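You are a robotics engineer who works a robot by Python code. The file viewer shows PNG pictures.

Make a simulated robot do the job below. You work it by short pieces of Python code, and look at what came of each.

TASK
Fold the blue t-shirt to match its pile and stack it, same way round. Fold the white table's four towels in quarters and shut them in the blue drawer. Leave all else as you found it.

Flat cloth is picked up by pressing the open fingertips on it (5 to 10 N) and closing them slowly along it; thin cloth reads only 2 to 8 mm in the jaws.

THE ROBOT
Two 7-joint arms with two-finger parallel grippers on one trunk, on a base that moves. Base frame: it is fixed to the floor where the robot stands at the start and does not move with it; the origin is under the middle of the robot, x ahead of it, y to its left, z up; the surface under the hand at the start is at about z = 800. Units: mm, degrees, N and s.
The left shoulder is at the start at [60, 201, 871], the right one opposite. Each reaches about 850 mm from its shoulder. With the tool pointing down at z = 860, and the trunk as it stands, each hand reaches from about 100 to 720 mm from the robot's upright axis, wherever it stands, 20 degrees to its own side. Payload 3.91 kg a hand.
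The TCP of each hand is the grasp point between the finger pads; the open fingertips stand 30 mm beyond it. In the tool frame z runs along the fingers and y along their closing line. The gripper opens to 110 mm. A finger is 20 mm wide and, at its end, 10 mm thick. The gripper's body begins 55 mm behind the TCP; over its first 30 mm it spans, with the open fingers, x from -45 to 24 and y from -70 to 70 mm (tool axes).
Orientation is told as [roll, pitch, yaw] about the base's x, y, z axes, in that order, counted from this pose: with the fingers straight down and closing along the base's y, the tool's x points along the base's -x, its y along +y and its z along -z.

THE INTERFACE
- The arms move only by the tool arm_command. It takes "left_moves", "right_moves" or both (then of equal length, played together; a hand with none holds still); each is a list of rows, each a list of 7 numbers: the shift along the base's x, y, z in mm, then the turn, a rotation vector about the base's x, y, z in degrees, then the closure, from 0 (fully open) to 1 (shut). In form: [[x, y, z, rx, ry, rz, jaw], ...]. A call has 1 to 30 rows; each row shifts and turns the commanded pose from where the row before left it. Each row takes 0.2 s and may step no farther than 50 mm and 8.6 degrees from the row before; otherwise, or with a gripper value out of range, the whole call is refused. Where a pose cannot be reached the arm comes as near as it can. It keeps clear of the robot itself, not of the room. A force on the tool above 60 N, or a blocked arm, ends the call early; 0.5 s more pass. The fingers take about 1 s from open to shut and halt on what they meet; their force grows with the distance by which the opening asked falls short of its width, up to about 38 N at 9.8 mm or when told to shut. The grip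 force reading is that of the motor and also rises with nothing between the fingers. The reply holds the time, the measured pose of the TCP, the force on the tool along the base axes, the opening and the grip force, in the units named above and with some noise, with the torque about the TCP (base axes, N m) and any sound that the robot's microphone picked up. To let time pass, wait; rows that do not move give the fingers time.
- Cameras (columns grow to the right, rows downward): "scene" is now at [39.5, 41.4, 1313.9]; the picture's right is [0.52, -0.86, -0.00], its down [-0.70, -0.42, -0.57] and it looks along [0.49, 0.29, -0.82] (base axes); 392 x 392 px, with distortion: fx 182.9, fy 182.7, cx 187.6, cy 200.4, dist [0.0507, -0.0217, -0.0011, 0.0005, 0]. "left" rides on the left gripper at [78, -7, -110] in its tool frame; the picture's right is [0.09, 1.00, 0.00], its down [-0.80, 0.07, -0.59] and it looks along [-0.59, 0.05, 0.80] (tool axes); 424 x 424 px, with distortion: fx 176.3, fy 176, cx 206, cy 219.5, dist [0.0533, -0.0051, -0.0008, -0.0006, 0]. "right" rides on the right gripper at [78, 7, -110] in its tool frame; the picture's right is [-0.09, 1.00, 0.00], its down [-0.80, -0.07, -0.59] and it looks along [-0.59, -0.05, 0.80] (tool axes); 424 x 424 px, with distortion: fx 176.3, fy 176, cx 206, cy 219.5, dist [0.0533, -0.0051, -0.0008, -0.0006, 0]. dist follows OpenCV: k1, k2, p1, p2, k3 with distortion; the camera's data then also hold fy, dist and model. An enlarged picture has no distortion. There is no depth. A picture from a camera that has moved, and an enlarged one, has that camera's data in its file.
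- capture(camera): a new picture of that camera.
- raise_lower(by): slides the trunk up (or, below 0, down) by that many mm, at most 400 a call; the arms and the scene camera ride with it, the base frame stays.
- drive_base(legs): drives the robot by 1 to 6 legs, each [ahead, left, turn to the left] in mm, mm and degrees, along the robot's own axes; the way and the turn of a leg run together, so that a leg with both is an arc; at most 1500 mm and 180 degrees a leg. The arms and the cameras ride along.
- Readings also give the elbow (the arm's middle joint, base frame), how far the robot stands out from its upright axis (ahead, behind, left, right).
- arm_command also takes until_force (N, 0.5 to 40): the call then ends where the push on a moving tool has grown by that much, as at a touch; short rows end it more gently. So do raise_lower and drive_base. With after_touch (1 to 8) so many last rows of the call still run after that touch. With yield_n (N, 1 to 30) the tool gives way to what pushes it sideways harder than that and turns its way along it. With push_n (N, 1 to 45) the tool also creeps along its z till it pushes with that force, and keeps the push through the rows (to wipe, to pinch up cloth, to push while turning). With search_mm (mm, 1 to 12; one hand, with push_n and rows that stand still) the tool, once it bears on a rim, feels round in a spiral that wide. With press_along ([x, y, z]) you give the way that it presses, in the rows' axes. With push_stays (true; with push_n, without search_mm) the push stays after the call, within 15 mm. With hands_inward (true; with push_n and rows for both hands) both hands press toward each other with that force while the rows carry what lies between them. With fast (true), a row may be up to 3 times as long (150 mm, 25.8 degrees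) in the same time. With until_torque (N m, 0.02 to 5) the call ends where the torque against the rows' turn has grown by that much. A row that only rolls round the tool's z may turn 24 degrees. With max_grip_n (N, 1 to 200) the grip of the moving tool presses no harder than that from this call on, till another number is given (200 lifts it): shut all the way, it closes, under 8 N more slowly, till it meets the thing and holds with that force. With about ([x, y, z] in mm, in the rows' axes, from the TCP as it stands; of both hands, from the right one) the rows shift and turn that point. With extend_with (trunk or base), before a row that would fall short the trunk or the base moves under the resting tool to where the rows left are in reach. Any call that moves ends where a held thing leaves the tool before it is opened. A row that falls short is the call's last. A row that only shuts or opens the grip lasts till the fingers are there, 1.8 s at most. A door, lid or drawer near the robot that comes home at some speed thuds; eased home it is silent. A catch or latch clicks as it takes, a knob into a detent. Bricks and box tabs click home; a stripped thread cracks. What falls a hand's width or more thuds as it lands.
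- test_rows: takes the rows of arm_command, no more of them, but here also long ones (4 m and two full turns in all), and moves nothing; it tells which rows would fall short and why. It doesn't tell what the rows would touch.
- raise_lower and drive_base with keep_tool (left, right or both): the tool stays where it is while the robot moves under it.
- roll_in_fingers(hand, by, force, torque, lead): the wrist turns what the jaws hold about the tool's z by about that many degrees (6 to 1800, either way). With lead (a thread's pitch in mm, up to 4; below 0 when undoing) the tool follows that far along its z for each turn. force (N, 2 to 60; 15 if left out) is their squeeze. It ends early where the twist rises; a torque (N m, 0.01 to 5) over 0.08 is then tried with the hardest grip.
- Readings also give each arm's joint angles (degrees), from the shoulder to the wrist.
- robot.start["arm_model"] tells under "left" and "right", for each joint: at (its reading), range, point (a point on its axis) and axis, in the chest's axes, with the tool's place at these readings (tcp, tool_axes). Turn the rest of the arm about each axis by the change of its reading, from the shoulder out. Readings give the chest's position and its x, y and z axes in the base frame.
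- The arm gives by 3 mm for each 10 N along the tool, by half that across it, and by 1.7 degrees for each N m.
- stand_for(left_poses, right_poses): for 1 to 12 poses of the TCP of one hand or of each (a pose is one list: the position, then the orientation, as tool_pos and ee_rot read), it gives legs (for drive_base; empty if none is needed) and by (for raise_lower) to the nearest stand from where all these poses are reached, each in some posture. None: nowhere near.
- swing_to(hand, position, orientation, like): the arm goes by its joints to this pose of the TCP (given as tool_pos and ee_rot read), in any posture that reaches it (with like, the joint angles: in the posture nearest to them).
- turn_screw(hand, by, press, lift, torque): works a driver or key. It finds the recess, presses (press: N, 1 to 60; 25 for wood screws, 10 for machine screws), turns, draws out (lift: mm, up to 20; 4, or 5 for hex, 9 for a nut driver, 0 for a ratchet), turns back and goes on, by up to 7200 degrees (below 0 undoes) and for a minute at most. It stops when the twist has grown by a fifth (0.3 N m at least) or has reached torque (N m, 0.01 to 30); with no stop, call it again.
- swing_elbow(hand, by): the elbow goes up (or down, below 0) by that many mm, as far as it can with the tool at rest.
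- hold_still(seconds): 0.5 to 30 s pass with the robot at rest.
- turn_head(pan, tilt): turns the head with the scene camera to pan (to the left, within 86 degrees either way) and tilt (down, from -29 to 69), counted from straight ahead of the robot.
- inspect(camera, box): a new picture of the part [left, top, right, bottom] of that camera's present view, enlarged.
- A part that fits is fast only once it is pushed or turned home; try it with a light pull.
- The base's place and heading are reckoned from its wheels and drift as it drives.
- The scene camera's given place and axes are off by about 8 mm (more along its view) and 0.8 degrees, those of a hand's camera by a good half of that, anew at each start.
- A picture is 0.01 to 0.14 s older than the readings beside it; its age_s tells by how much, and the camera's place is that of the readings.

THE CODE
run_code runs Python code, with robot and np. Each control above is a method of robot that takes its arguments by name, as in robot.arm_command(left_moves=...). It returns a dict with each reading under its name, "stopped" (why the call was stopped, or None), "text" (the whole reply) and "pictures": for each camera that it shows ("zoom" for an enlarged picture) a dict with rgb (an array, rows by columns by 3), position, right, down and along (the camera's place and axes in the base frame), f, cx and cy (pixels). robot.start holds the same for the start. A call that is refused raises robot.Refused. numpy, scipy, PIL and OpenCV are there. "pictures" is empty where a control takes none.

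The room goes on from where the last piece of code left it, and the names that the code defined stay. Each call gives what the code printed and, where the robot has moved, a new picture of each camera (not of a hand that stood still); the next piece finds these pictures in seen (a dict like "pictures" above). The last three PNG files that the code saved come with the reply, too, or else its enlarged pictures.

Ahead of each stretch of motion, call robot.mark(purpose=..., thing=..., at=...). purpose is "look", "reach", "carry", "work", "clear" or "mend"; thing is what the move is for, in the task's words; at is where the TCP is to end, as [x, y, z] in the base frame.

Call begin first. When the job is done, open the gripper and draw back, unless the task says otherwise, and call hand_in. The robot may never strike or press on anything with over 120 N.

Request:
begin()

```text
The code runs in /workdir/runs/start0.
time_s: 0.0
left_tool_pos: [469.4, 416.9, 837.9]
left_ee_rot: [0.0, 0.1, 0.0]
left_contact_force: [0.0, 0.0, 0.0]
left_ft_torque: [0.0, 0.0, 0.0]
left_width: 110.0
left_grip_force: 0.0
left_joint angles: [17.1, 22.4, -3.0, 81.6, -18.8, 69.9, -14.2]
left_elbow: [183.0, 344.0, 1151.0]
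right_tool_pos: [511.8, -48.6, 871.4]
right_ee_rot: [-0.1, 0.0, 0.0]
right_contact_force: [0.0, 0.0, 0.0]
right_ft_torque: [0.0, 0.0, 0.0]
right_width: 110.0
right_grip_force: 0.1
right_joint angles: [-22.8, 38.7, 4.5, 74.5, -21.4, 77.1, 33.2]
right_elbow: [255.0, -215.0, 1147.0]
trunk travel left (down, up): [-315.0, 275.0]
robot x, y, heading: [1.0, -2.1, -0.2]
stands out: [560.0, 290.0, 490.0, 290.0]
chest position: [1.8, 0.7, 870.6]
chest axes: [[1.0, 0.0, -0.0021], [0.0, 1.0, -0.0008], [0.0021, 0.0008, 1.0]]
head pan, tilt: [31.1, 55.1]
at 0 s; pictures: scene, right, left
```

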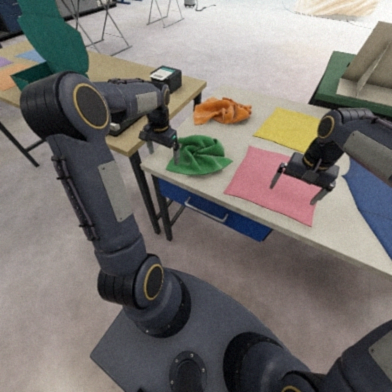

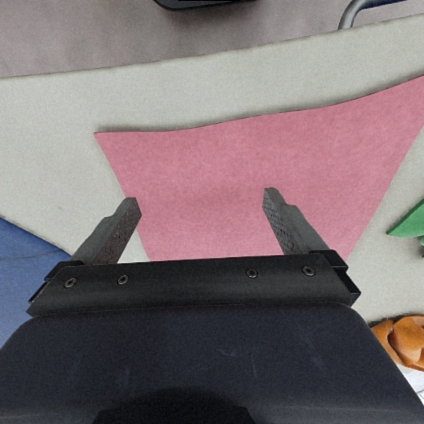

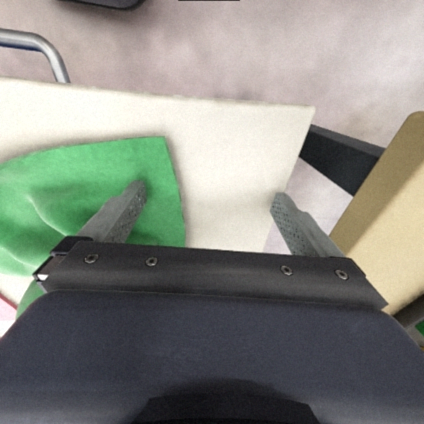

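```python
import numpy as np, cv2, json
from PIL import Image
print(robot.start.keys())
print({k:v for k,v in robot.start['pictures']['scene'].items() if k!='rgb'})
print(robot.start['arm_model'])
r=robot.inspect(camera='scene',box=[130,70,330,270])
print(r['text'])
print({k:(v if k!='rgb' else v.shape) for k,v in r['pictures']['zoom'].items()})
```

```text
dict_keys(['stopped', 'text', 'time_s', 'left_tool_pos', 'left_ee_rot', 'left_contact_force', 'left_ft_torque', 'left_width', 'left_grip_force', 'left_joint angles', 'left_elbow', 'right_tool_pos', 'right_ee_rot', 'right_contact_force', 'right_ft_torque', 'right_width', 'right_grip_force', 'right_joint angles', 'right_elbow', 'trunk travel left (down, up)', 'robot x, y, heading', 'stands out', 'chest position', 'chest axes', 'head pan, tilt', 'pictures', 'arm_model'])
{'position': array([  39.5,   41.4, 1313.9]), 'right': array([ 5.168e-01, -8.561e-01, -4.000e-04]), 'down': array([-0.7033, -0.4244, -0.5703]), 'along': array([ 0.4881,  0.295 , -0.8214]), 'f': 182.9, 'cx': 187.6, 'cy': 200.4, 'fy': 182.7, 'dist': array([ 0.0507, -0.0217, -0.0011,  0.0005,  0.    ]), 'model': 'radial', 'age_s': 0.085}
{'left': {'at': [17.07, 22.43, -3.02, 81.63, -18.85, 69.92, -14.19], 'range': [[-129.0, 129.0], [-84.0, 118.0], [-147.0, 147.0], [2.0, 152.0], [-164.0, 164.0], [-115.0, 115.0], [-172.0, 172.0]], 'point': [[58.5, 145.6, -150.7], [58.2, 200.7, 0.5], [95.0, 243.4, 84.8], [180.9, 343.1, 281.4], [271.9, 366.2, 247.4], [465.3, 415.2, 175.2], [465.5, 415.3, 105.2]], 'axis': [[-0.0019, 0.3421, 0.9397], [-0.2929, 0.8982, -0.3276], [-0.3631, -0.4215, -0.831], [-0.339, 0.8905, -0.3035], [-0.9115, -0.231, 0.3403], [-0.2456, 0.9694, 0.0003], [-0.003, -0.001, 1.0]], 'slides': [False, False, False, False, False, False, False], 'tcp': [465.9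, 415.4, -29.8], 'tool_axes': [[-1.0, -0.0005, -0.003], [-0.0005, 1.0, 0.001], [0.003, 0.001, -1.0]]}, 'right': {'at': [-22.75, 38.66, 4.51, 74.46, -21.38, 77.14, 33.16], 'range': [[-129.0, 129.0], [-84.0, 118.0], [-147.0, 147.0], [2.0, 152.0], [-164.0, 164.0], [-115.0, 115.0], [-172.0, 172.0]], 'point': [[58.5, -146.8, -151.0], [58.2, -202.1, 0.2], [116.4, -206.3, 83.1], [252.3, -216.2, 276.5], [333.9, -163.0, 254.6], [507.3, -49.9, 208.1], [507.6, -49.9, 138.1]], 'axis': [[0.0019, 0.3437, -0.9391], [-0.3874, 0.866, 0.3162], [0.5744, -0.0415, 0.8175], [-0.4428, 0.8242, 0.353], [0.8172, 0.533, -0.2193], [-0.5469, 0.8372, -0.003], [0.0044, -0.0007, -1.0]], 'slides': [False, False, False, False, False, False, False], 'tcp': [508.2, -50.0, 3.1], 'tool_axes': [[-1.0, 0.0001, -0.0044], [0.0001, 1.0, -0.0007], [0.0044, -0.0007, -1.0]]}}
1.99 times; it has an f, cx and cy of its own
{'position': array([  39.5,   41.4, 1313.9]), 'right': array([ 5.168e-01, -8.561e-01, -4.000e-04]), 'down': array([-0.7033, -0.4244, -0.5703]), 'along': array([ 0.4881,  0.295 , -0.8214]), 'f': 364.5, 'cx': 114.4, 'cy': 254.1, 'age_s': 0.085, 'rgb': (392, 392, 3)}
at 0 s; pictures: 002_zoom.png
```

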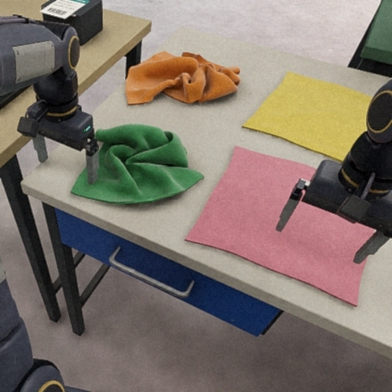

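```python
robot.mark(purpose='look',thing='blue t-shirt and its pile',at=[511.8,-48.6,871.4])
r=robot.turn_head(pan=-30,tilt=48)
print(r['text'])
S0=robot.capture(camera='scene')['pictures']['scene']
def save(p,name,scale=1):
    im=Image.fromarray(np.asarray(p['rgb']).astype(np.uint8))
    if scale!=1: im=im.resize((int(im.width*scale),int(im.height*scale)),Image.LANCZOS)
    im.save(name)
save(S0,'s0.png',2.5)
```

```text
time_s: 1.7
left_tool_pos: [469.4, 417.0, 837.9]
left_ee_rot: [-0.1, 0.1, 0.0]
left_contact_force: [0.0, 0.0, 0.0]
left_ft_torque: [0.0, 0.0, 0.0]
left_width: 110.0
left_grip_force: 0.1
left_joint angles: [17.1, 22.5, -3.0, 81.5, -18.8, 70.0, -14.2]
left_elbow: [184.0, 344.0, 1151.0]
right_tool_pos: [511.9, -48.3, 871.7]
right_ee_rot: [-0.2, 0.0, 0.0]
right_contact_force: [0.3, -0.1, 0.0]
right_ft_torque: [0.01, 0.05, 0.0]
right_width: 110.0
right_grip_force: 0.1
right_joint angles: [-22.8, 38.7, 4.5, 74.3, -21.4, 77.3, 33.2]
right_elbow: [255.0, -215.0, 1147.0]
trunk travel left (down, up): [-315.0, 275.0]
robot x, y, heading: [1.0, -2.1, -0.2]
stands out: [560.0, 290.0, 490.0, 290.0]
chest position: [1.8, 0.7, 870.6]
chest axes: [[1.0, 0.0, -0.0021], [0.0, 1.0, -0.0008], [0.0021, 0.0008, 1.0]]
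head pan, tilt: [-30.0, 48.0]
at 2 s; pictures: scene, s0.png
```

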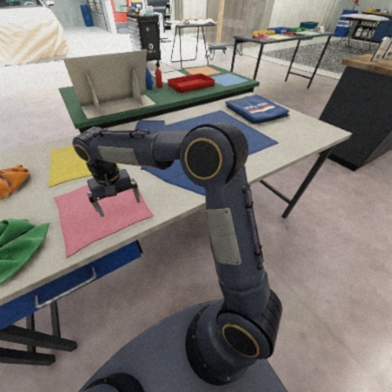

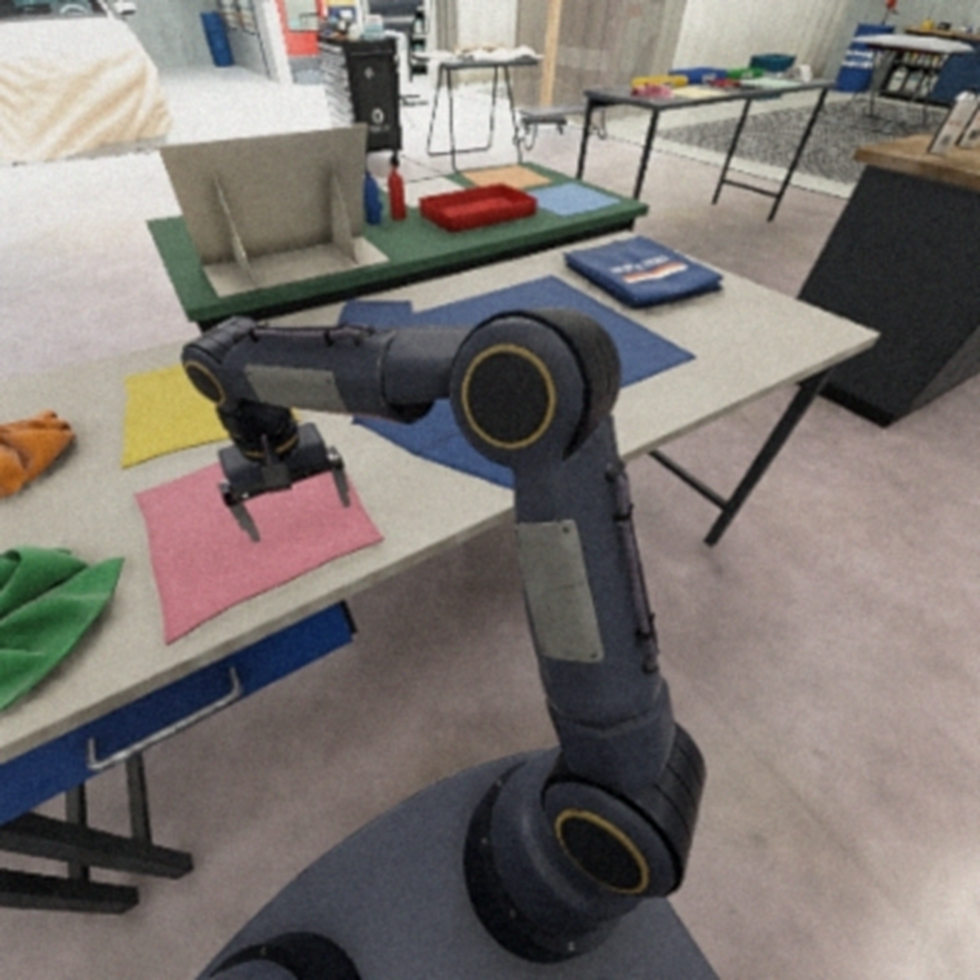

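```python
def ray(p,u,v):
    fx=p['f']; fy=p.get('fy',fx)
    if 'dist' in p and p['dist'] is not None:
        K=np.array([[fx,0,p['cx']],[0,fy,p['cy']],[0,0,1]])
        x,y=cv2.undistortPoints(np.array([[[u,v]]],float),K,np.array(p['dist'],float))[0,0]
    else:
        x=(u-p['cx'])/fx; y=(v-p['cy'])/fy
    d=x*np.array(p['right'])+y*np.array(p['down'])+np.array(p['along'])
    return d/np.linalg.norm(d)
def hit(p,u,v,z=800):
    d=ray(p,u,v); o=np.array(p['position'],float)
    return o+d*(z-o[2])/d[2]
def proj(p,P):
    P=np.atleast_2d(np.array(P,float))-np.array(p['position'])
    X=P@np.array(p['right']);Y=P@np.array(p['down']);Z=P@np.array(p['along'])
    x=X/Z;y=Y/Z
    if 'dist' in p and p['dist'] is not None:
        k1,k2,p1,p2,k3=p['dist']; r2=x*x+y*y
        r2c=np.minimum(r2,3.0)
        g=1+k1*r2c+k2*r2c*r2c+k3*r2c**3
        x,y=x*g+2*p1*x*y+p2*(r2+2*x*x), y*g+p1*(r2+2*y*y)+2*p2*x*y
    u=p['f']*x+p['cx']; v=p.get('fy',p['f'])*y+p['cy']
    u=np.where(Z>0,u,-1e4)
    return np.stack([u,v],1)
def ortho(ps,x0,x1,y0,y1,z=800,s=1.0,grid=50,name=None):
    # top view: picture up = +x, picture left = +y
    if isinstance(ps,dict): ps=[ps]
    H=int((x1-x0)*s);W=int((y1-y0)*s)
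    xs=x1-(np.arange(H)+0.5)/s; ys=y1-(np.arange(W)+0.5)/s
    X,Y=np.meshgrid(xs,ys,indexing='ij')
    P=np.stack([X.ravel(),Y.ravel(),np.full(X.size,z)],1)
    out=np.zeros((H,W,3),np.uint8)
    for p in ps:
        uv=proj(p,P).reshape(H,W,2).astype(np.float32)
        rgb=np.asarray(p['rgb']).astype(np.uint8)
        im=cv2.remap(rgb,uv[...,0],uv[...,1],cv2.INTER_CUBIC)
        m=(uv[...,0]>=0)&(uv[...,0]<=rgb.shape[1]-1)&(uv[...,1]>=0)&(uv[...,1]<=rgb.shape[0]-1)
        out[m]=im[m]
    raw=out.copy()
    if grid:
        ov=out.copy()
        for x in range(int(np.ceil(x0/grid))*grid,int(x1)+1,grid):
            r_=int((x1-x)*s); cv2.line(ov,(0,r_),(W,r_),(255,255,255) if x%(2*grid) else (0,0,0),1)
        for y in range(int(np.ceil(y0/grid))*grid,int(y1)+1,grid):
            c=int((y1-y)*s); cv2.line(ov,(c,0),(c,H),(255,255,255) if y%(2*grid) else (0,0,0),1)
        out=cv2.addWeighted(ov,0.3,out,0.7,0)
        for x in range(int(np.ceil(x0/grid))*grid,int(x1)+1,grid):
            cv2.putText(out,str(x),(2,int((x1-x)*s)-2),cv2.FONT_HERSHEY_SIMPLEX,0.4,(255,0,0),1)
        for y in range(int(np.ceil(y0/grid))*grid,int(y1)+1,grid):
            if s*grid>=40 or y%(2*grid)==0: cv2.putText(out,str(y),(int((y1-y)*s)+2,12),cv2.FONT_HERSHEY_SIMPLEX,0.4,(255,0,0),1)
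    if name: Image.fromarray(out).save(name)
    return raw
def zoom(cam,box):
    return robot.inspect(camera=cam,box=[int(b) for b in box])['pictures']['zoom']
Z1=zoom('scene',[220,75,295,150]); save(Z1,'z1.png',2)
Z2=zoom('scene',[125,70,295,240]); save(Z2,'z2.png',2)
ortho([S0,robot.start['pictures']['scene']],250,1400,-1500,700,s=0.6,grid=100,name='o.png')
```

```text
at 2 s; pictures: z1.png, z2.png, o.png
```

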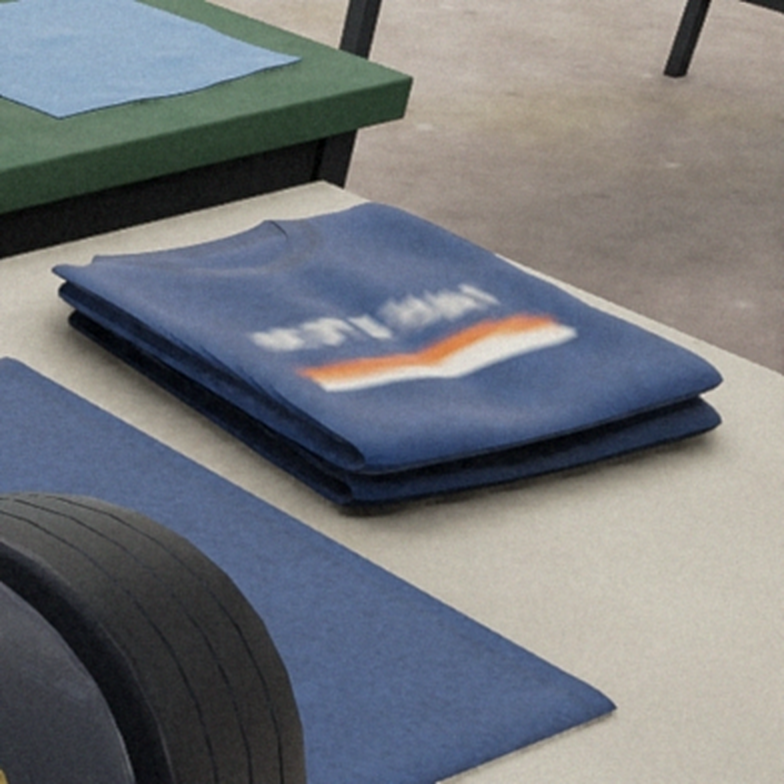

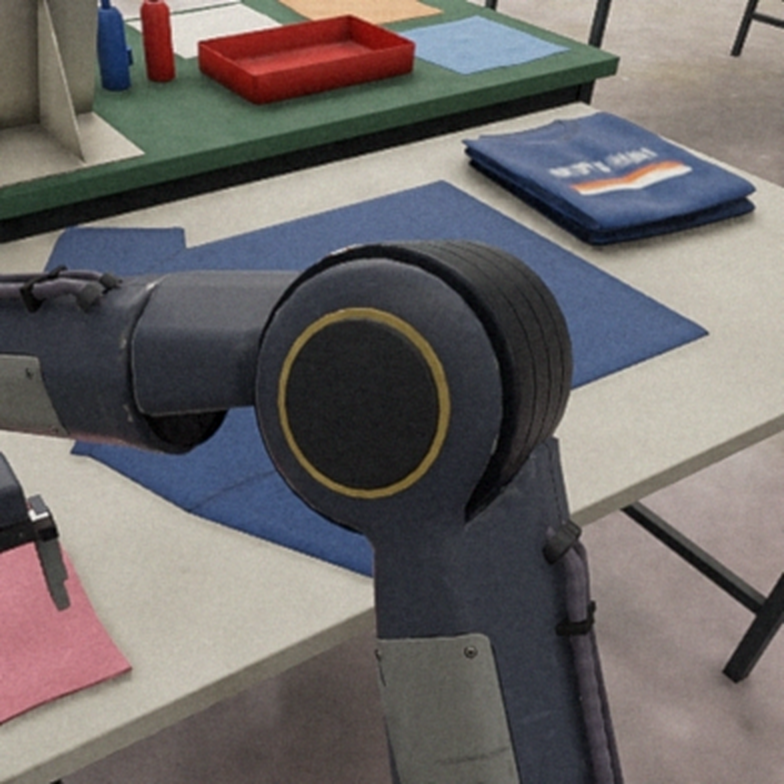

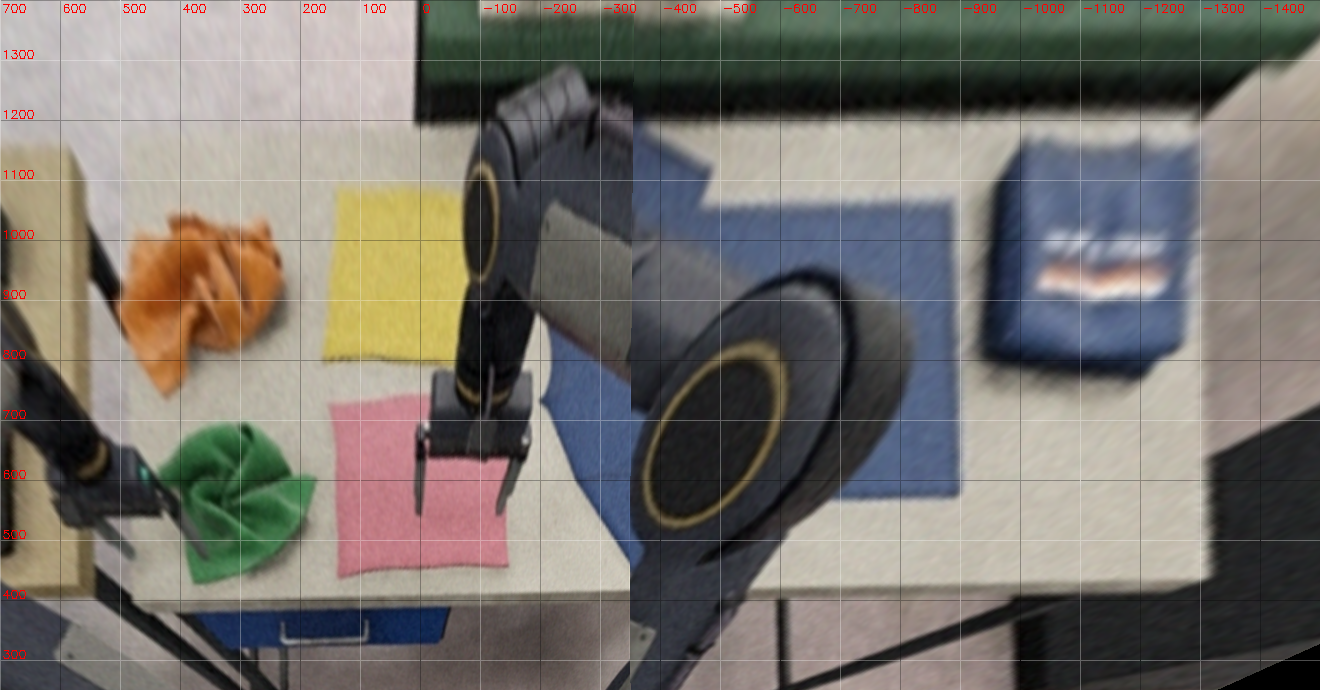

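```python
for P in ([800,-700,830,0,0,0],[900,-700,830,0,0,0],[950,-700,830,0,0,0],[1000,-700,830,0,0,0],[1100,-1100,870,0,0,0],[1100,-1100,870,0,-40,0],[1100,-500,830,0,0,0]):
    try:
        r=robot.stand_for(right_poses=[P])
        print(P,r['text'])
    except Exception as e: print(P,e)
r=robot.stand_for(right_poses=[[1100,-1190,870,0,0,0],[820,-1190,1100,0,0,0]],left_poses=[[1100,-970,870,0,0,0],[820,-970,1100,0,0,0]]); print(r)
Z3=zoom('scene',[250,30,392,230]); save(Z3,'z1.png',2)
for uv in [(352,133),(338,152),(283,218),(293,201),(262,182),(329,158),(353,170),(392,140)]:
    print(uv,hit(S0,*uv,z=800).round(),hit(S0,*uv,z=0).round())
```

```text
[800, -700, 830, 0, 0, 0] legs: [[300.0, -225.0, 0.0]]
by: 200.0
[900, -700, 830, 0, 0, 0] legs: [[375.0, -375.0, 0.0]]
by: 0.0
[950, -700, 830, 0, 0, 0] legs: [[450.0, -225.0, 0.0]]
by: 200.0
[1000, -700, 830, 0, 0, 0] legs: [[450.0, -375.0, 0.0]]
by: 200.0
[1100, -1100, 870, 0, 0, 0] legs: [[525.0, -900.0, 0.0]]
by: 200.0
[1100, -1100, 870, 0, -40, 0] legs: [[450.0, -675.0, 0.0]]
by: 200.0
[1100, -500, 830, 0, 0, 0] legs: [[450.0, -225.0, 0.0], [0.0, 0.0, 30.0]]
by: 200.0
{'stopped': None, 'text': 'legs: None\nby: None', 'legs': None, 'by': None, 'pictures': {}}
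(352, 133) [  434. -1316.   800.] [ 1026. -3261.     0.]
(338, 152) [  363. -1075.   800.] [  844. -2653.     0.]
(283, 218) [ 215. -527.  800.] [  472. -1267.     0.]
(293, 201) [ 252. -623.  800.] [  566. -1509.     0.]
(262, 182) [ 389. -601.  800.] [  910. -1455.     0.]
(329, 158) [ 354. -993.  800.] [  823. -2443.     0.]
(353, 170) [ 247. -997.  800.] [  552. -2456.     0.]
(392, 140) [  287. -1423.   800.] [  654. -3530.     0.]
at 2 s; pictures: scene, z1.png
```

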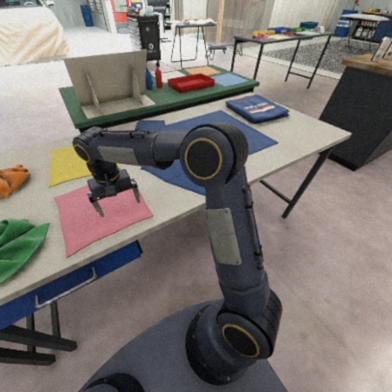

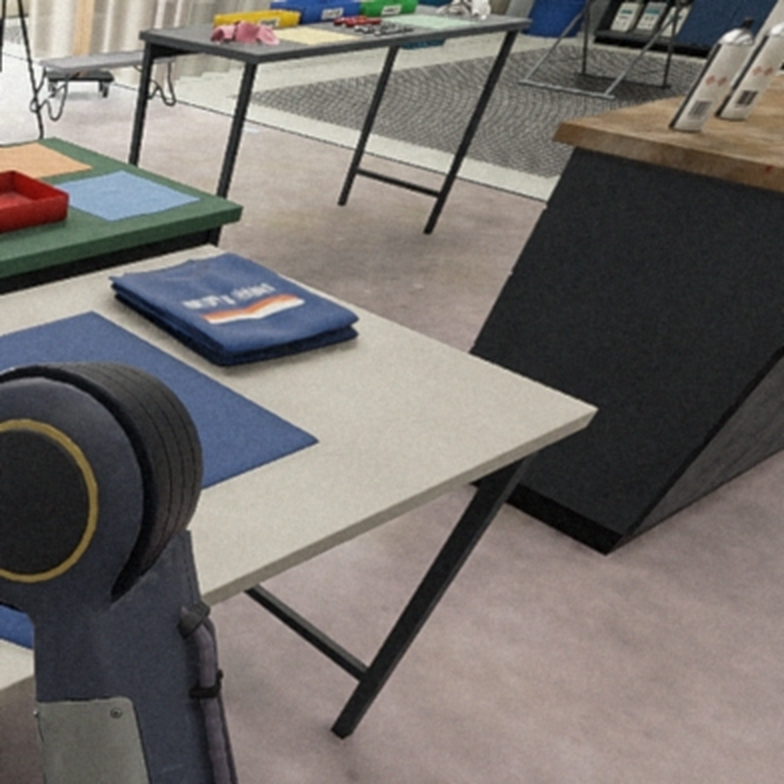

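```python
ortho([S0],-800,1800,-3000,500,z=0,s=0.3,grid=200,name='o.png')
from scipy.spatial.transform import Rotation as Rot
AM=robot.start['arm_model']
def fk(hand,q,pts=False):
    m=AM[hand]; R=np.eye(3); t=np.zeros(3); P=[]
    for i in range(7):
        a=np.array(m['axis'][i]); a=a/np.linalg.norm(a); p=np.array(m['point'][i])
        P.append(R@p+t)
        Ri=Rot.from_rotvec(a*np.radians(q[i]-m['at'][i])).as_matrix()
        t=t+R@(p-Ri@p); R=R@Ri
    tcp=R@np.array(m['tcp'])+t; T=R@np.array(m['tool_axes']).T
    return (tcp,T,np.array(P)) if pts else (tcp,T)
for h in ('left','right'):
    p=np.array(AM[h]['point']); print(h,np.linalg.norm(np.diff(p,axis=0),axis=1).round(), np.linalg.norm(p[3]-p[1]),np.linalg.norm(p[5]-p[3]))
    print(fk(h,[0,0,0,0,0,0,0],True))
    print(fk(h,[0,90,0,2,0,0,0],True))
```

```text
left [161. 101. 237. 100. 212.  70.] 337.9909170377216 312.0259764827281
(array([ 56.61908992, 493.13649569, 803.95126747]), array([[ 1.00000272e+00,  8.34397507e-04, -1.76504339e-03],
       [-1.83388196e-04,  9.39692698e-01,  3.42021796e-01],
       [ 1.94453479e-03, -3.42020739e-01,  9.39695682e-01]]), array([[ 5.85000000e+01,  1.45600000e+02, -1.50700000e+02],
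       [ 5.82149955e+01,  2.00696273e+02,  5.01387081e-01],
       [ 5.79882755e+01,  2.35349147e+02,  9.58069323e+01],
       [ 5.75412693e+01,  3.16269337e+02,  3.18117937e+02],
       [ 5.73661092e+01,  3.50463302e+02,  4.11933459e+02],
       [ 5.69735842e+01,  4.23025297e+02,  6.11312502e+02],
       [ 5.68523825e+01,  4.46996458e+02,  6.77080418e+02]]))
(array([912.94836345, 194.48259884, -14.74125162]), array([[-3.31363223e-02,  7.32896497e-04,  9.99455590e-01],
       [-3.42069829e-01,  9.39599716e-01, -1.20312736e-02],
       [-9.39095025e-01, -3.42276331e-01, -3.08831866e-02]]), array([[ 5.85000000e+01,  1.45600000e+02, -1.50700000e+02],
       [ 5.82149955e+01,  2.00696273e+02,  5.01387081e-01],
       [ 1.59624842e+02,  2.00672210e+02,  7.51396434e-01],
       [ 3.96205127e+02,  2.00666211e+02,  1.22927893e+00],
       [ 4.96003198e+02,  1.99506754e+02, -1.87085684e+00],
       [ 7.08060263e+02,  1.96954772e+02, -8.40448912e+00],
       [ 7.78022101e+02,  1.96141420e+02, -1.05792900e+01]]))
right [161. 101. 237. 100. 212.  70.] 337.9575565067306 312.024438145476
(array([  56.39361929, -495.97066353,  803.09126528]), array([[ 1.00000762e+00, -4.63220644e-04, -1.97794435e-03],
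       [-2.41790552e-04,  9.39098044e-01, -3.43652885e-01],
       [ 2.01766250e-03,  3.43649748e-01,  9.39105230e-01]]), array([[ 5.85000000e+01, -1.46800000e+02, -1.51000000e+02],
       [ 5.82131579e+01, -2.02104718e+02,  1.98299783e-01],
       [ 5.79872505e+01, -2.36923279e+02,  9.54081038e+01],
       [ 5.74926485e+01, -3.18303355e+02,  3.17550893e+02],
       [ 5.72880208e+01, -3.52636102e+02,  4.11303922e+02],
       [ 5.68252172e+01, -4.25559311e+02,  6.10561072e+02],
       [ 5.66666398e+01, -4.49572351e+02,  6.76313933e+02]]))
(array([ 912.91835948, -195.9184568 ,  -14.81515478]), array([[-3.29229185e-02, -8.29658288e-04,  9.99467482e-01],
       [ 3.43258101e-01,  9.39165854e-01,  1.20869952e-02],
       [-9.38674239e-01,  3.43463695e-01, -3.06350768e-02]]), array([[ 5.85000000e+01, -1.46800000e+02, -1.51000000e+02],
       [ 5.82131579e+01, -2.02104718e+02,  1.98299783e-01],
       [ 1.59589822e+02, -2.02084165e+02,  4.46364671e-01],
       [ 3.96169878e+02, -2.02150005e+02,  9.49010748e-01],
       [ 4.95957898e+02, -2.00967812e+02, -2.11099610e+00],
       [ 7.08026739e+02, -1.98424802e+02, -8.57316896e+00],
       [ 7.77990017e+02, -1.97542977e+02, -1.06831621e+01]]))
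at 2 s; pictures: o.png
```

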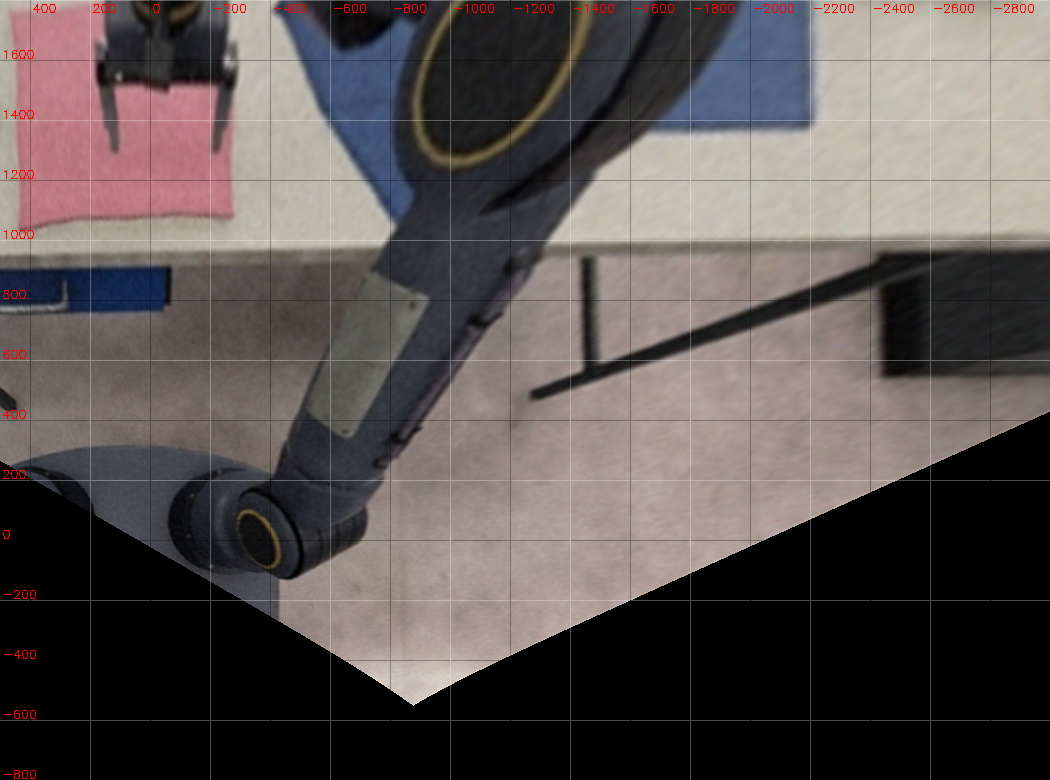

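```python
robot.mark(purpose='reach',thing='blue t-shirt',at=[570,-640,1120])
r=robot.raise_lower(by=250); print(r['stopped'])
r=robot.drive_base(legs=[[60,-590,0]]); print(r['stopped'])
r=robot.turn_head(pan=0,tilt=50)
print(r['text'])
S1=robot.capture(camera='scene')['pictures']['scene']
save(S1,'s0.png',2.5)
```

```text
None
None
time_s: 10.1
left_tool_pos: [532.6, -195.4, 1087.9]
left_ee_rot: [-0.1, 0.1, -0.2]
left_contact_force: [0.1, 0.0, 0.3]
left_ft_torque: [-0.01, 0.01, 0.01]
left_width: 110.0
left_grip_force: 0.0
left_joint angles: [17.1, 22.4, -2.9, 81.7, -18.9, 70.0, -14.2]
left_elbow: [246.0, -267.0, 1401.0]
right_tool_pos: [573.2, -660.8, 1121.1]
right_ee_rot: [-0.2, 0.0, -0.3]
right_contact_force: [0.2, 0.2, -0.3]
right_ft_torque: [-0.02, 0.03, 0.0]
right_width: 110.0
right_grip_force: 0.1
right_joint angles: [-22.7, 38.7, 4.5, 74.4, -21.4, 77.2, 33.2]
right_elbow: [315.0, -826.0, 1397.0]
trunk travel left (down, up): [-565.0, 25.0]
robot x, y, heading: [63.4, -610.3, -0.3]
stands out: [560.0, 290.0, 490.0, 290.0]
chest position: [63.4, -609.1, 1120.5]
chest axes: [[1.0, -0.0046, -0.0021], [0.0046, 1.0, -0.0008], [0.0021, 0.0008, 1.0]]
head pan, tilt: [-0.1, 49.9]
at 10 s; pictures: scene, right, left, s0.png
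```

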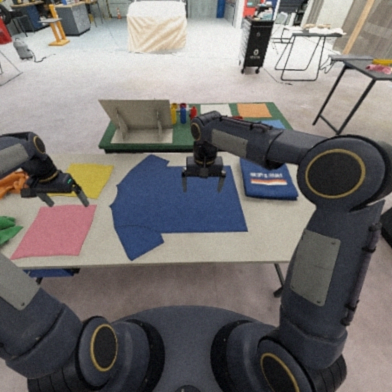

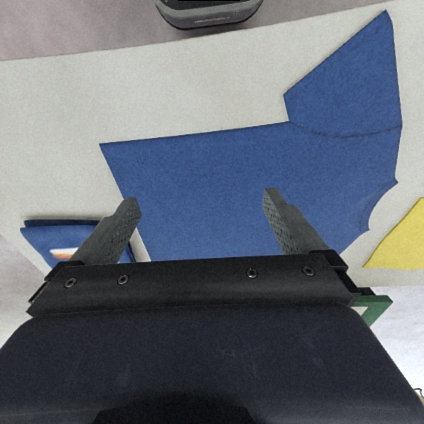

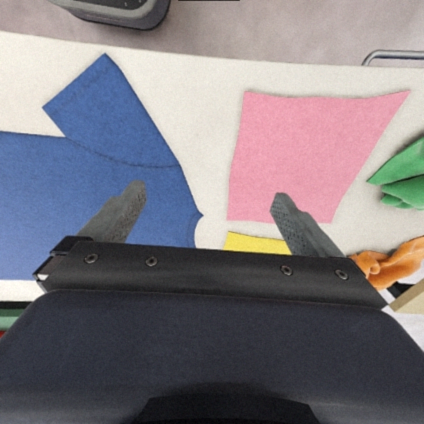

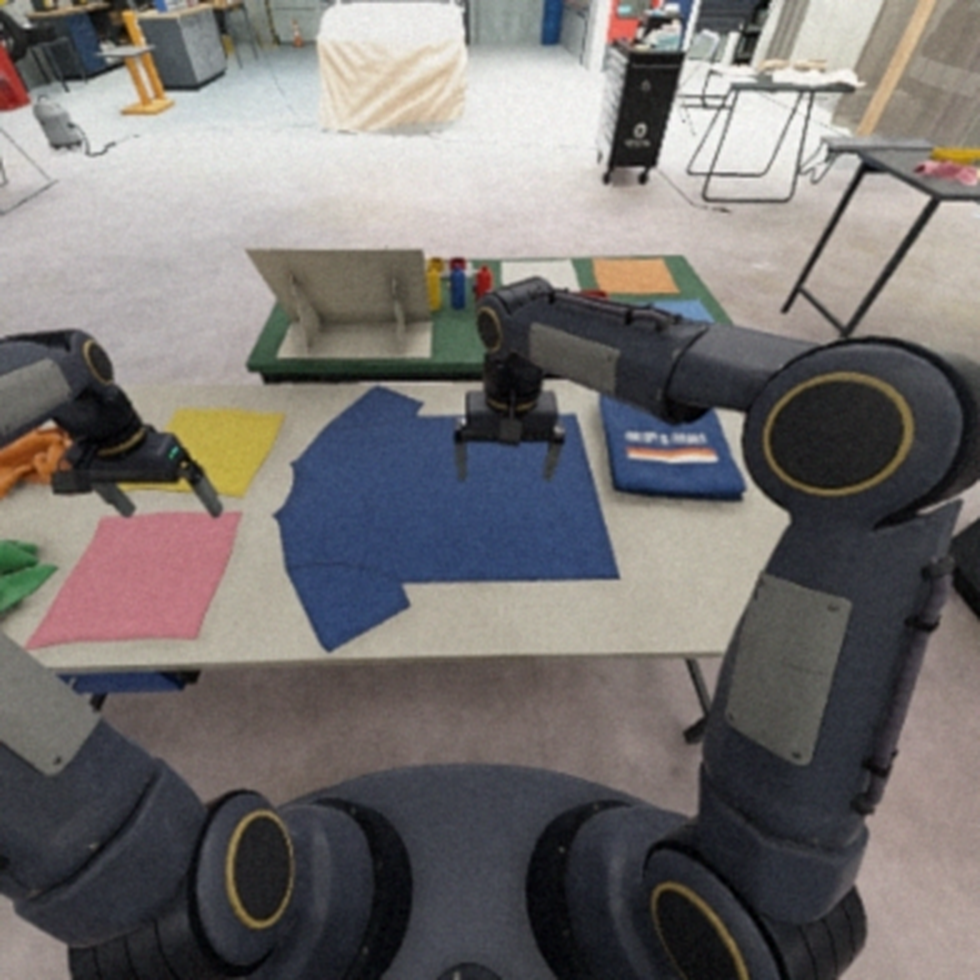

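```python
R1=seen['right']; L1=seen['left']
ZA=zoom('scene',[100,140,230,270]); ZB=zoom('scene',[190,135,320,265]); ZC=zoom('scene',[232,145,304,217])
ortho([S1,ZA,ZB,ZC],350,1300,-1400,0,s=0.9,grid=50,name='o.png')
save(ZC,'z1.png',2)
ZR=zoom('right',[140,0,280,140]); save(ZR,'z2.png',2)
```

```text
at 10 s; pictures: o.png, z1.png, z2.png
```

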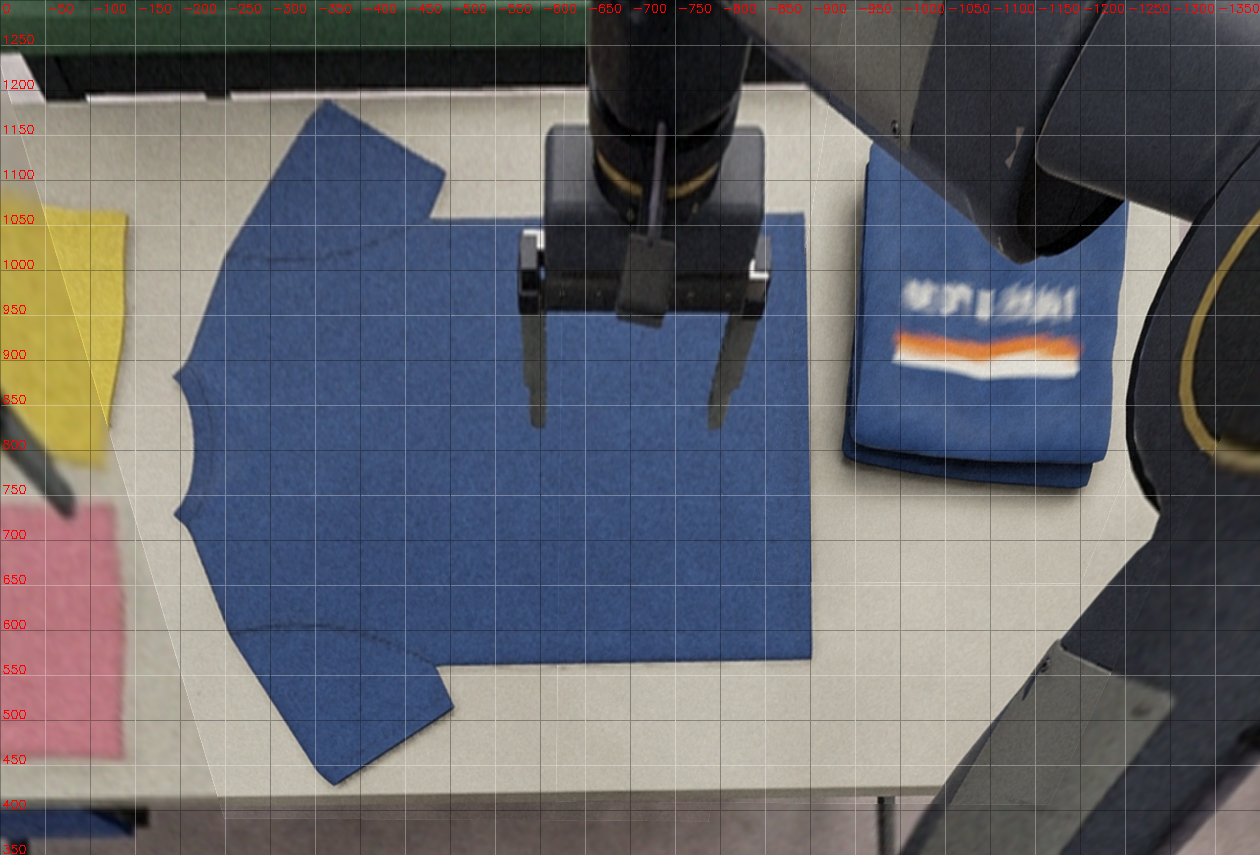

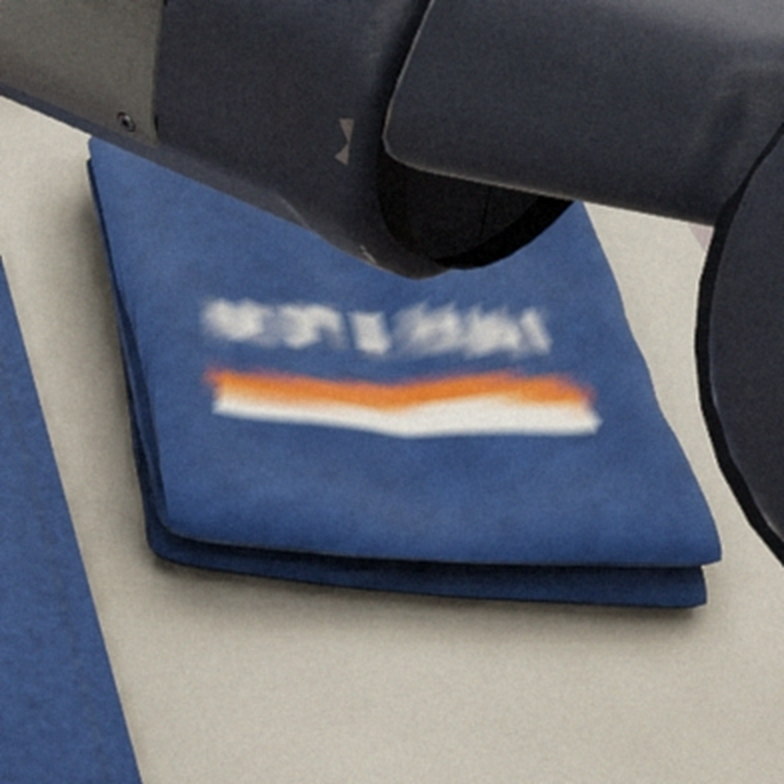

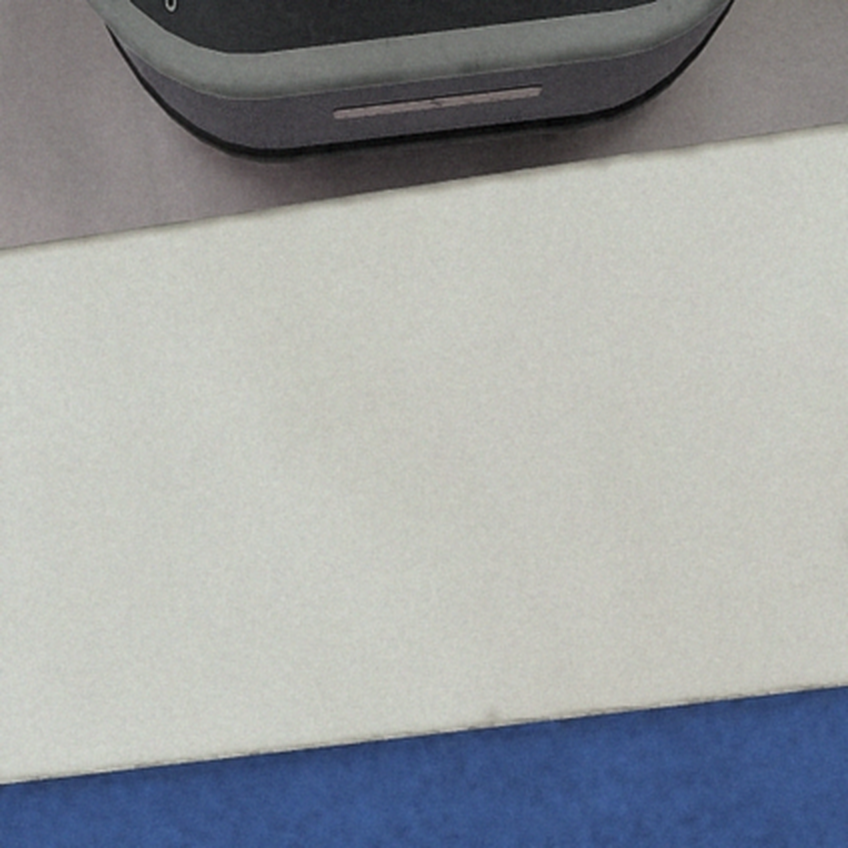

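```python
def tri(obs):
    A=np.zeros((3,3));b=np.zeros(3)
    for p,u,v in obs:
        d=ray(p,u,v);M=np.eye(3)-np.outer(d,d);A+=M;b+=M@np.array(p['position'])
    X=np.linalg.solve(A,b)
    return X.round(1),[np.round(proj(p,X)[0]-[u,v],1) for p,u,v in obs]
a=ortho([R1],350,950,-1300,-100,s=1.0,grid=50,name='o1.png')
b=ortho([L1],350,950,-700,500,s=1.0,grid=50,name='o2.png')
# base front
for uv in [(209,26),(160,10),(258,7)]:
    print([hit(R1,*uv,z=z).round() for z in (30,100,200,300)])
for uv in [(120,27),(165,10)]:
    print([hit(L1,*uv,z=z).round() for z in (30,100,200,300)])
```

```text
[array([ 289., -623.,   30.]), array([ 301., -625.,  100.]), array([ 318., -628.,  200.]), array([ 336., -630.,  300.])]
[array([ 226., -833.,   30.]), array([ 242., -822.,  100.]), array([ 264., -807.,  200.]), array([ 287., -792.,  300.])]
[array([ 257., -408.,   30.]), array([ 271., -422.,  100.]), array([ 291., -443.,  200.]), array([ 311., -463.,  300.])]
[array([ 293., -597.,   30.]), array([ 303., -573.,  100.]), array([ 317., -539.,  200.]), array([ 331., -505.,  300.])]
[array([ 225., -396.,   30.]), array([ 239., -385.,  100.]), array([ 259., -368.,  200.]), array([ 279., -351.,  300.])]
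at 10 s; pictures: o1.png, o2.png
```

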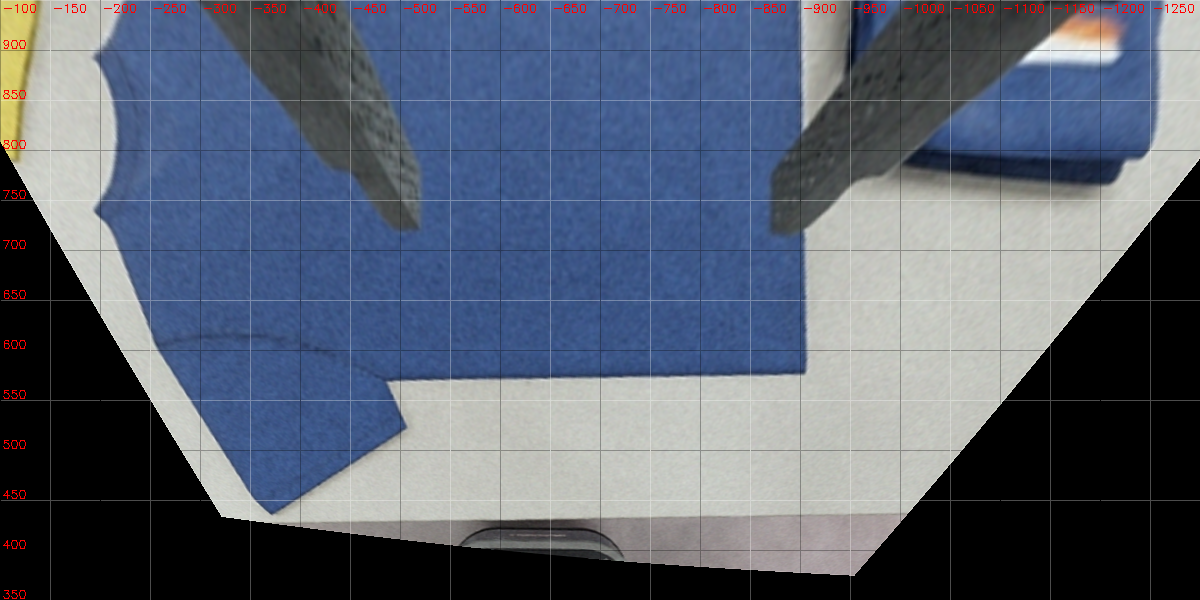

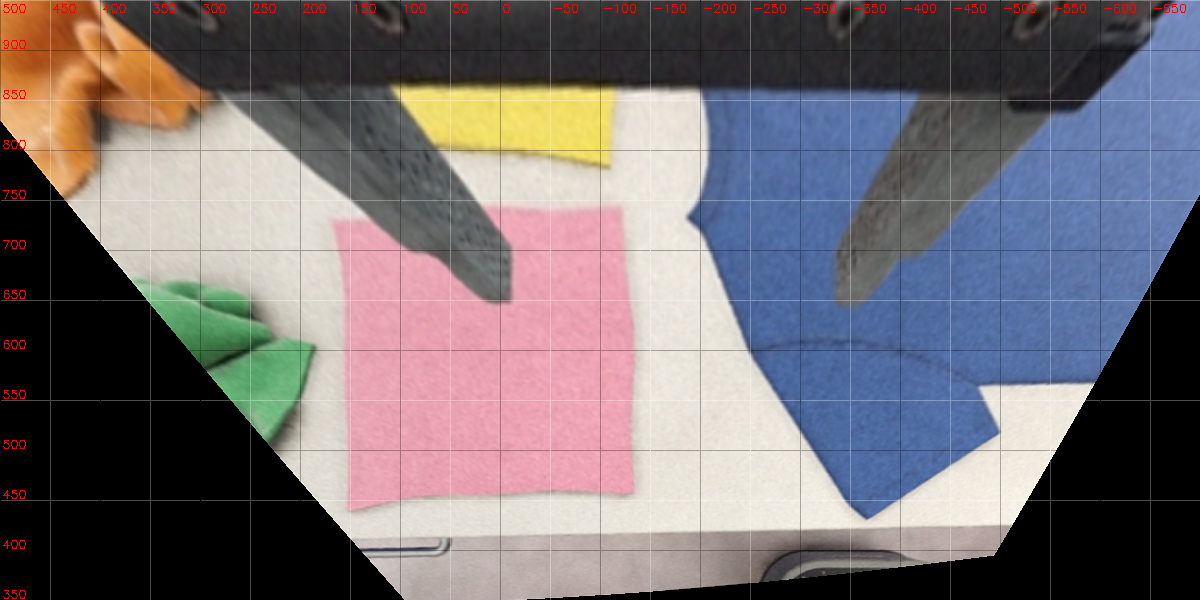

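```python
from scipy.spatial.transform import Slerp
R0=np.diag([-1.,1,-1])
ST={'r':r}
def upd(r):
    if 'left_tool_pos' in r: ST['r']=r
    return r
JAW={'left':0.0,'right':0.0}
def E(rpy): return Rot.from_euler('xyz',rpy,degrees=True)
def tz(Rr): return Rr.apply([0,0,-1.])
def cur(h):
    r=ST['r']; Rr=E(r[h+'_ee_rot']); p=np.array(r[h+'_tool_pos'],float)
    return p+30*tz(Rr),Rr
def ori(yaw=0,pitch=0,roll=0): return E([roll,pitch,yaw])
def W(tip,o=None,w=None,n=None): return dict(tip=None if tip is None else np.array(tip,float),o=o,w=w,n=n)
def plan(L=None,R=None,step=40,astep=7.5,start=None):
    hs={h:w for h,w in (('left',L),('right',R)) if w}
    st={h:((*cur(h),JAW[h]) if not start else start[h]) for h in hs}
    rows={h:[] for h in hs}
    for k in range(len(next(iter(hs.values())))):
        tg={};n=1;nf=None
        for h,ws in hs.items():
            p0,o0,j0=st[h];w=ws[k]
            p1=p0 if w['tip'] is None else w['tip'];o1=o0 if w['o'] is None else w['o'];j1=j0 if w['w'] is None else 1-w['w']/110
            tg[h]=(p1,o1,j1)
            ang=np.degrees((o1*o0.inv()).magnitude())
            d=max(np.linalg.norm((p1-30*tz(o1))-(p0-30*tz(o0))),np.linalg.norm(p1-p0))
            n=max(n,int(np.ceil(d/step-1e-6)),int(np.ceil(ang/astep-1e-6)),w['n'] or 1)
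        for h in hs:
            p0,o0,j0=st[h];p1,o1,j1=tg[h]
            rv=(o1*o0.inv()).as_rotvec();prev=p0-30*tz(o0)
            for i in range(1,n+1):
                t=i/n;o=Rot.from_rotvec(rv*t)*o0;tcp=p0+(p1-p0)*t-30*tz(o)
                rows[h].append([*map(float,tcp-prev),*map(float,np.degrees(rv)/n),float(np.clip(j0+(j1-j0)*t,0,1))]);prev=tcp
            st[h]=tg[h]
    return rows
def show(r=None):
    r=r or ST['r']
    print('t',r['time_s'],'stopped:',r['stopped'],'base',r['robot x, y, heading'])
    for h in ('left','right'):
        Rr=E(r[h+'_ee_rot']);tip=np.array(r[h+'_tool_pos'])+30*tz(Rr)
        print(' ',h,'tip',tip.round(1),'rot',r[h+'_ee_rot'],'F',r[h+'_contact_force'],'w',r[h+'_width'],'g',r[h+'_grip_force'],'q',np.round(r[h+'_joint angles']).astype(int).tolist())
def run(rows,**kw):
    n=len(next(iter(rows.values())))
    for i in range(0,n,30):
        a={h+'_moves':v[i:i+30] for h,v in rows.items()}
        r=upd(robot.arm_command(**a,**kw))
        for h,v in rows.items(): JAW[h]=v[i:i+30][-1][6]
        if r['stopped']: print('STOPPED',r['stopped']);break
    return r
def test(rows):
    # merge rows pairwise until they fit one test call
    rows={h:[list(x) for x in v] for h,v in rows.items()}
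    while len(next(iter(rows.values())))>30:
        for h,v in rows.items():
            o=[]
            for i in range(0,len(v),2):
                if i+1<len(v):
                    a,b=v[i],v[i+1]
                    rv=(Rot.from_rotvec(np.radians(b[3:6]))*Rot.from_rotvec(np.radians(a[3:6]))).as_rotvec()
                    o.append([a[0]+b[0],a[1]+b[1],a[2]+b[2],*map(float,np.degrees(rv)),b[6]])
                else:o.append(v[i])
            rows[h]=o
    t=robot.test_rows(**{h+'_moves':v for h,v in rows.items()})['text'];print(t);return t
def go(L=None,R=None,step=40,astep=7.5,**kw):
    r=run(plan(L,R,step,astep),**kw);show(r);return r
def tcp_of(tip,o=None):
    o=o or ori(); return [float(x) for x in np.round(np.array(tip)-30*tz(o))]
# dry run of reach, drag
test(plan([W([464,-380,860],ori(),40),W([464,-380,802]),W([264,-380,815],ori(0,25)),W([440,-380,1010],ori(0,25))],
          [W([590,-872,860],ori(),40),W([590,-872,802]),W([390,-852,815],ori(0,25)),W([470,-852,895],ori(0,25))]))
robot.mark(purpose='reach',thing='blue t-shirt: near sleeve and hem corner',at=[464,-380,832])
go([W([464,-380,850],ori(),40)],[W([590,-872,850],ori(),40)])
```

```text
every row is in reach
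t 13.0 stopped: None base [63.4, -610.2, -0.3]
  left tip [ 463.4 -380.4  851.3] rot [0.2, 0.3, -0.2] F [0.2, 0.1, 0.2] w 40.2 g 0.0 q [-2, 40, -10, 116, -32, 26, 23]
  right tip [ 589.1 -873.7  851.2] rot [0.1, 0.1, -0.2] F [0.2, 0.0, 0.2] w 39.8 g 0.0 q [7, 50, -2, 87, -26, 43, 11]
at 13 s; pictures: scene, right, left
```

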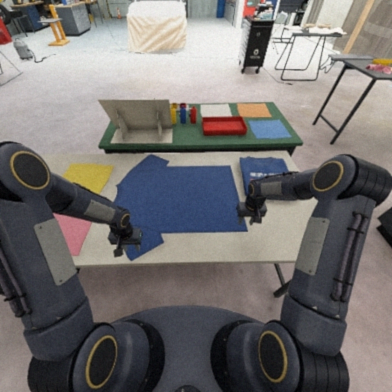

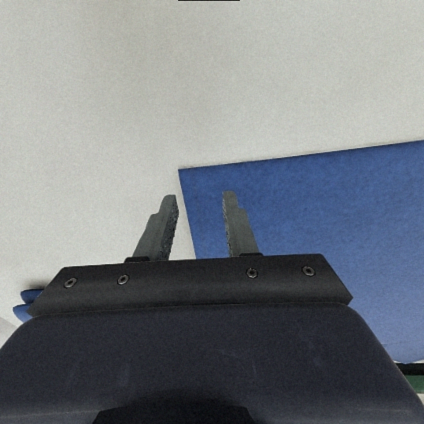

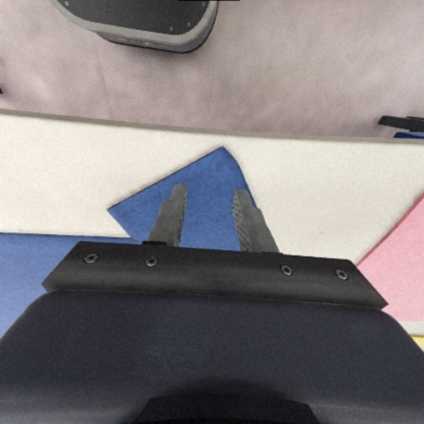

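```python
def topview(p,c,half=90,z=802,s=4,feet=None,grid=20):
    x0,x1,y0,y1=c[0]-half,c[0]+half,c[1]-half,c[1]+half
    ortho(p,x0,x1,y0,y1,z=z,s=s,grid=grid,name='_t.png')
    im=np.array(Image.open('_t.png'))
    for (cx,cy,yaw,w) in (feet or []):
        Rz=Rot.from_euler('z',yaw,degrees=True)
        for sg in (1,-1):
            pts=np.array([Rz.apply([a,sg*b,0])[:2]+[cx,cy] for a,b in ((-10,w/2),(10,w/2),(10,w/2+10),(-10,w/2+10))])
            px=np.stack([(y1-pts[:,1])*s,(x1-pts[:,0])*s],1).astype(np.int32)
            cv2.polylines(im,[px],True,(255,255,0),1)
    import os; os.remove('_t.png')
    return im
a=topview(seen['left'],(464,-380),feet=[(464,-380,0,40)],s=3.5); b=topview(seen['right'],(590,-872),feet=[(590,-872,0,40)],s=3.5)
Image.fromarray(np.hstack([a,b])).save('o1.png')
ZP=zoom('scene',[228,145,300,217]); save(ZP,'z1.png',2)
# where the finger tips project in each hand camera
for h in ('left','right'):
    tip,o=cur(h)
    print(h,proj(seen[h],[tip+[dx,dy,0] for dx in (-10,10) for dy in (-20,20)]).round(1))
ZL=zoom('left',[150,140,270,260]);ZR=zoom('right',[140,140,260,260])
ims=[]
for h,Zz in (('left',ZL),('right',ZR)):
    tip,o=cur(h); im=np.array(Zz['rgb']).astype(np.uint8).copy()
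    for uv in proj(Zz,[tip+[dx,dy,0] for dx in (-10,10) for dy in (-20,20)]): cv2.circle(im,(int(uv[0]),int(uv[1])),2,(255,0,0),-1)
    ims.append(im)
Image.fromarray(np.hstack(ims)).resize((1272,636)).save('z2.png')
```

```text
left [[183.7 184.5]
 [230.  188. ]
 [183.5 204.5]
 [226.4 207.5]]
right [[181.7 189.9]
 [227.7 186.1]
 [185.4 209.1]
 [228.  205.8]]
at 13 s; pictures: o1.png, z1.png, z2.png
```

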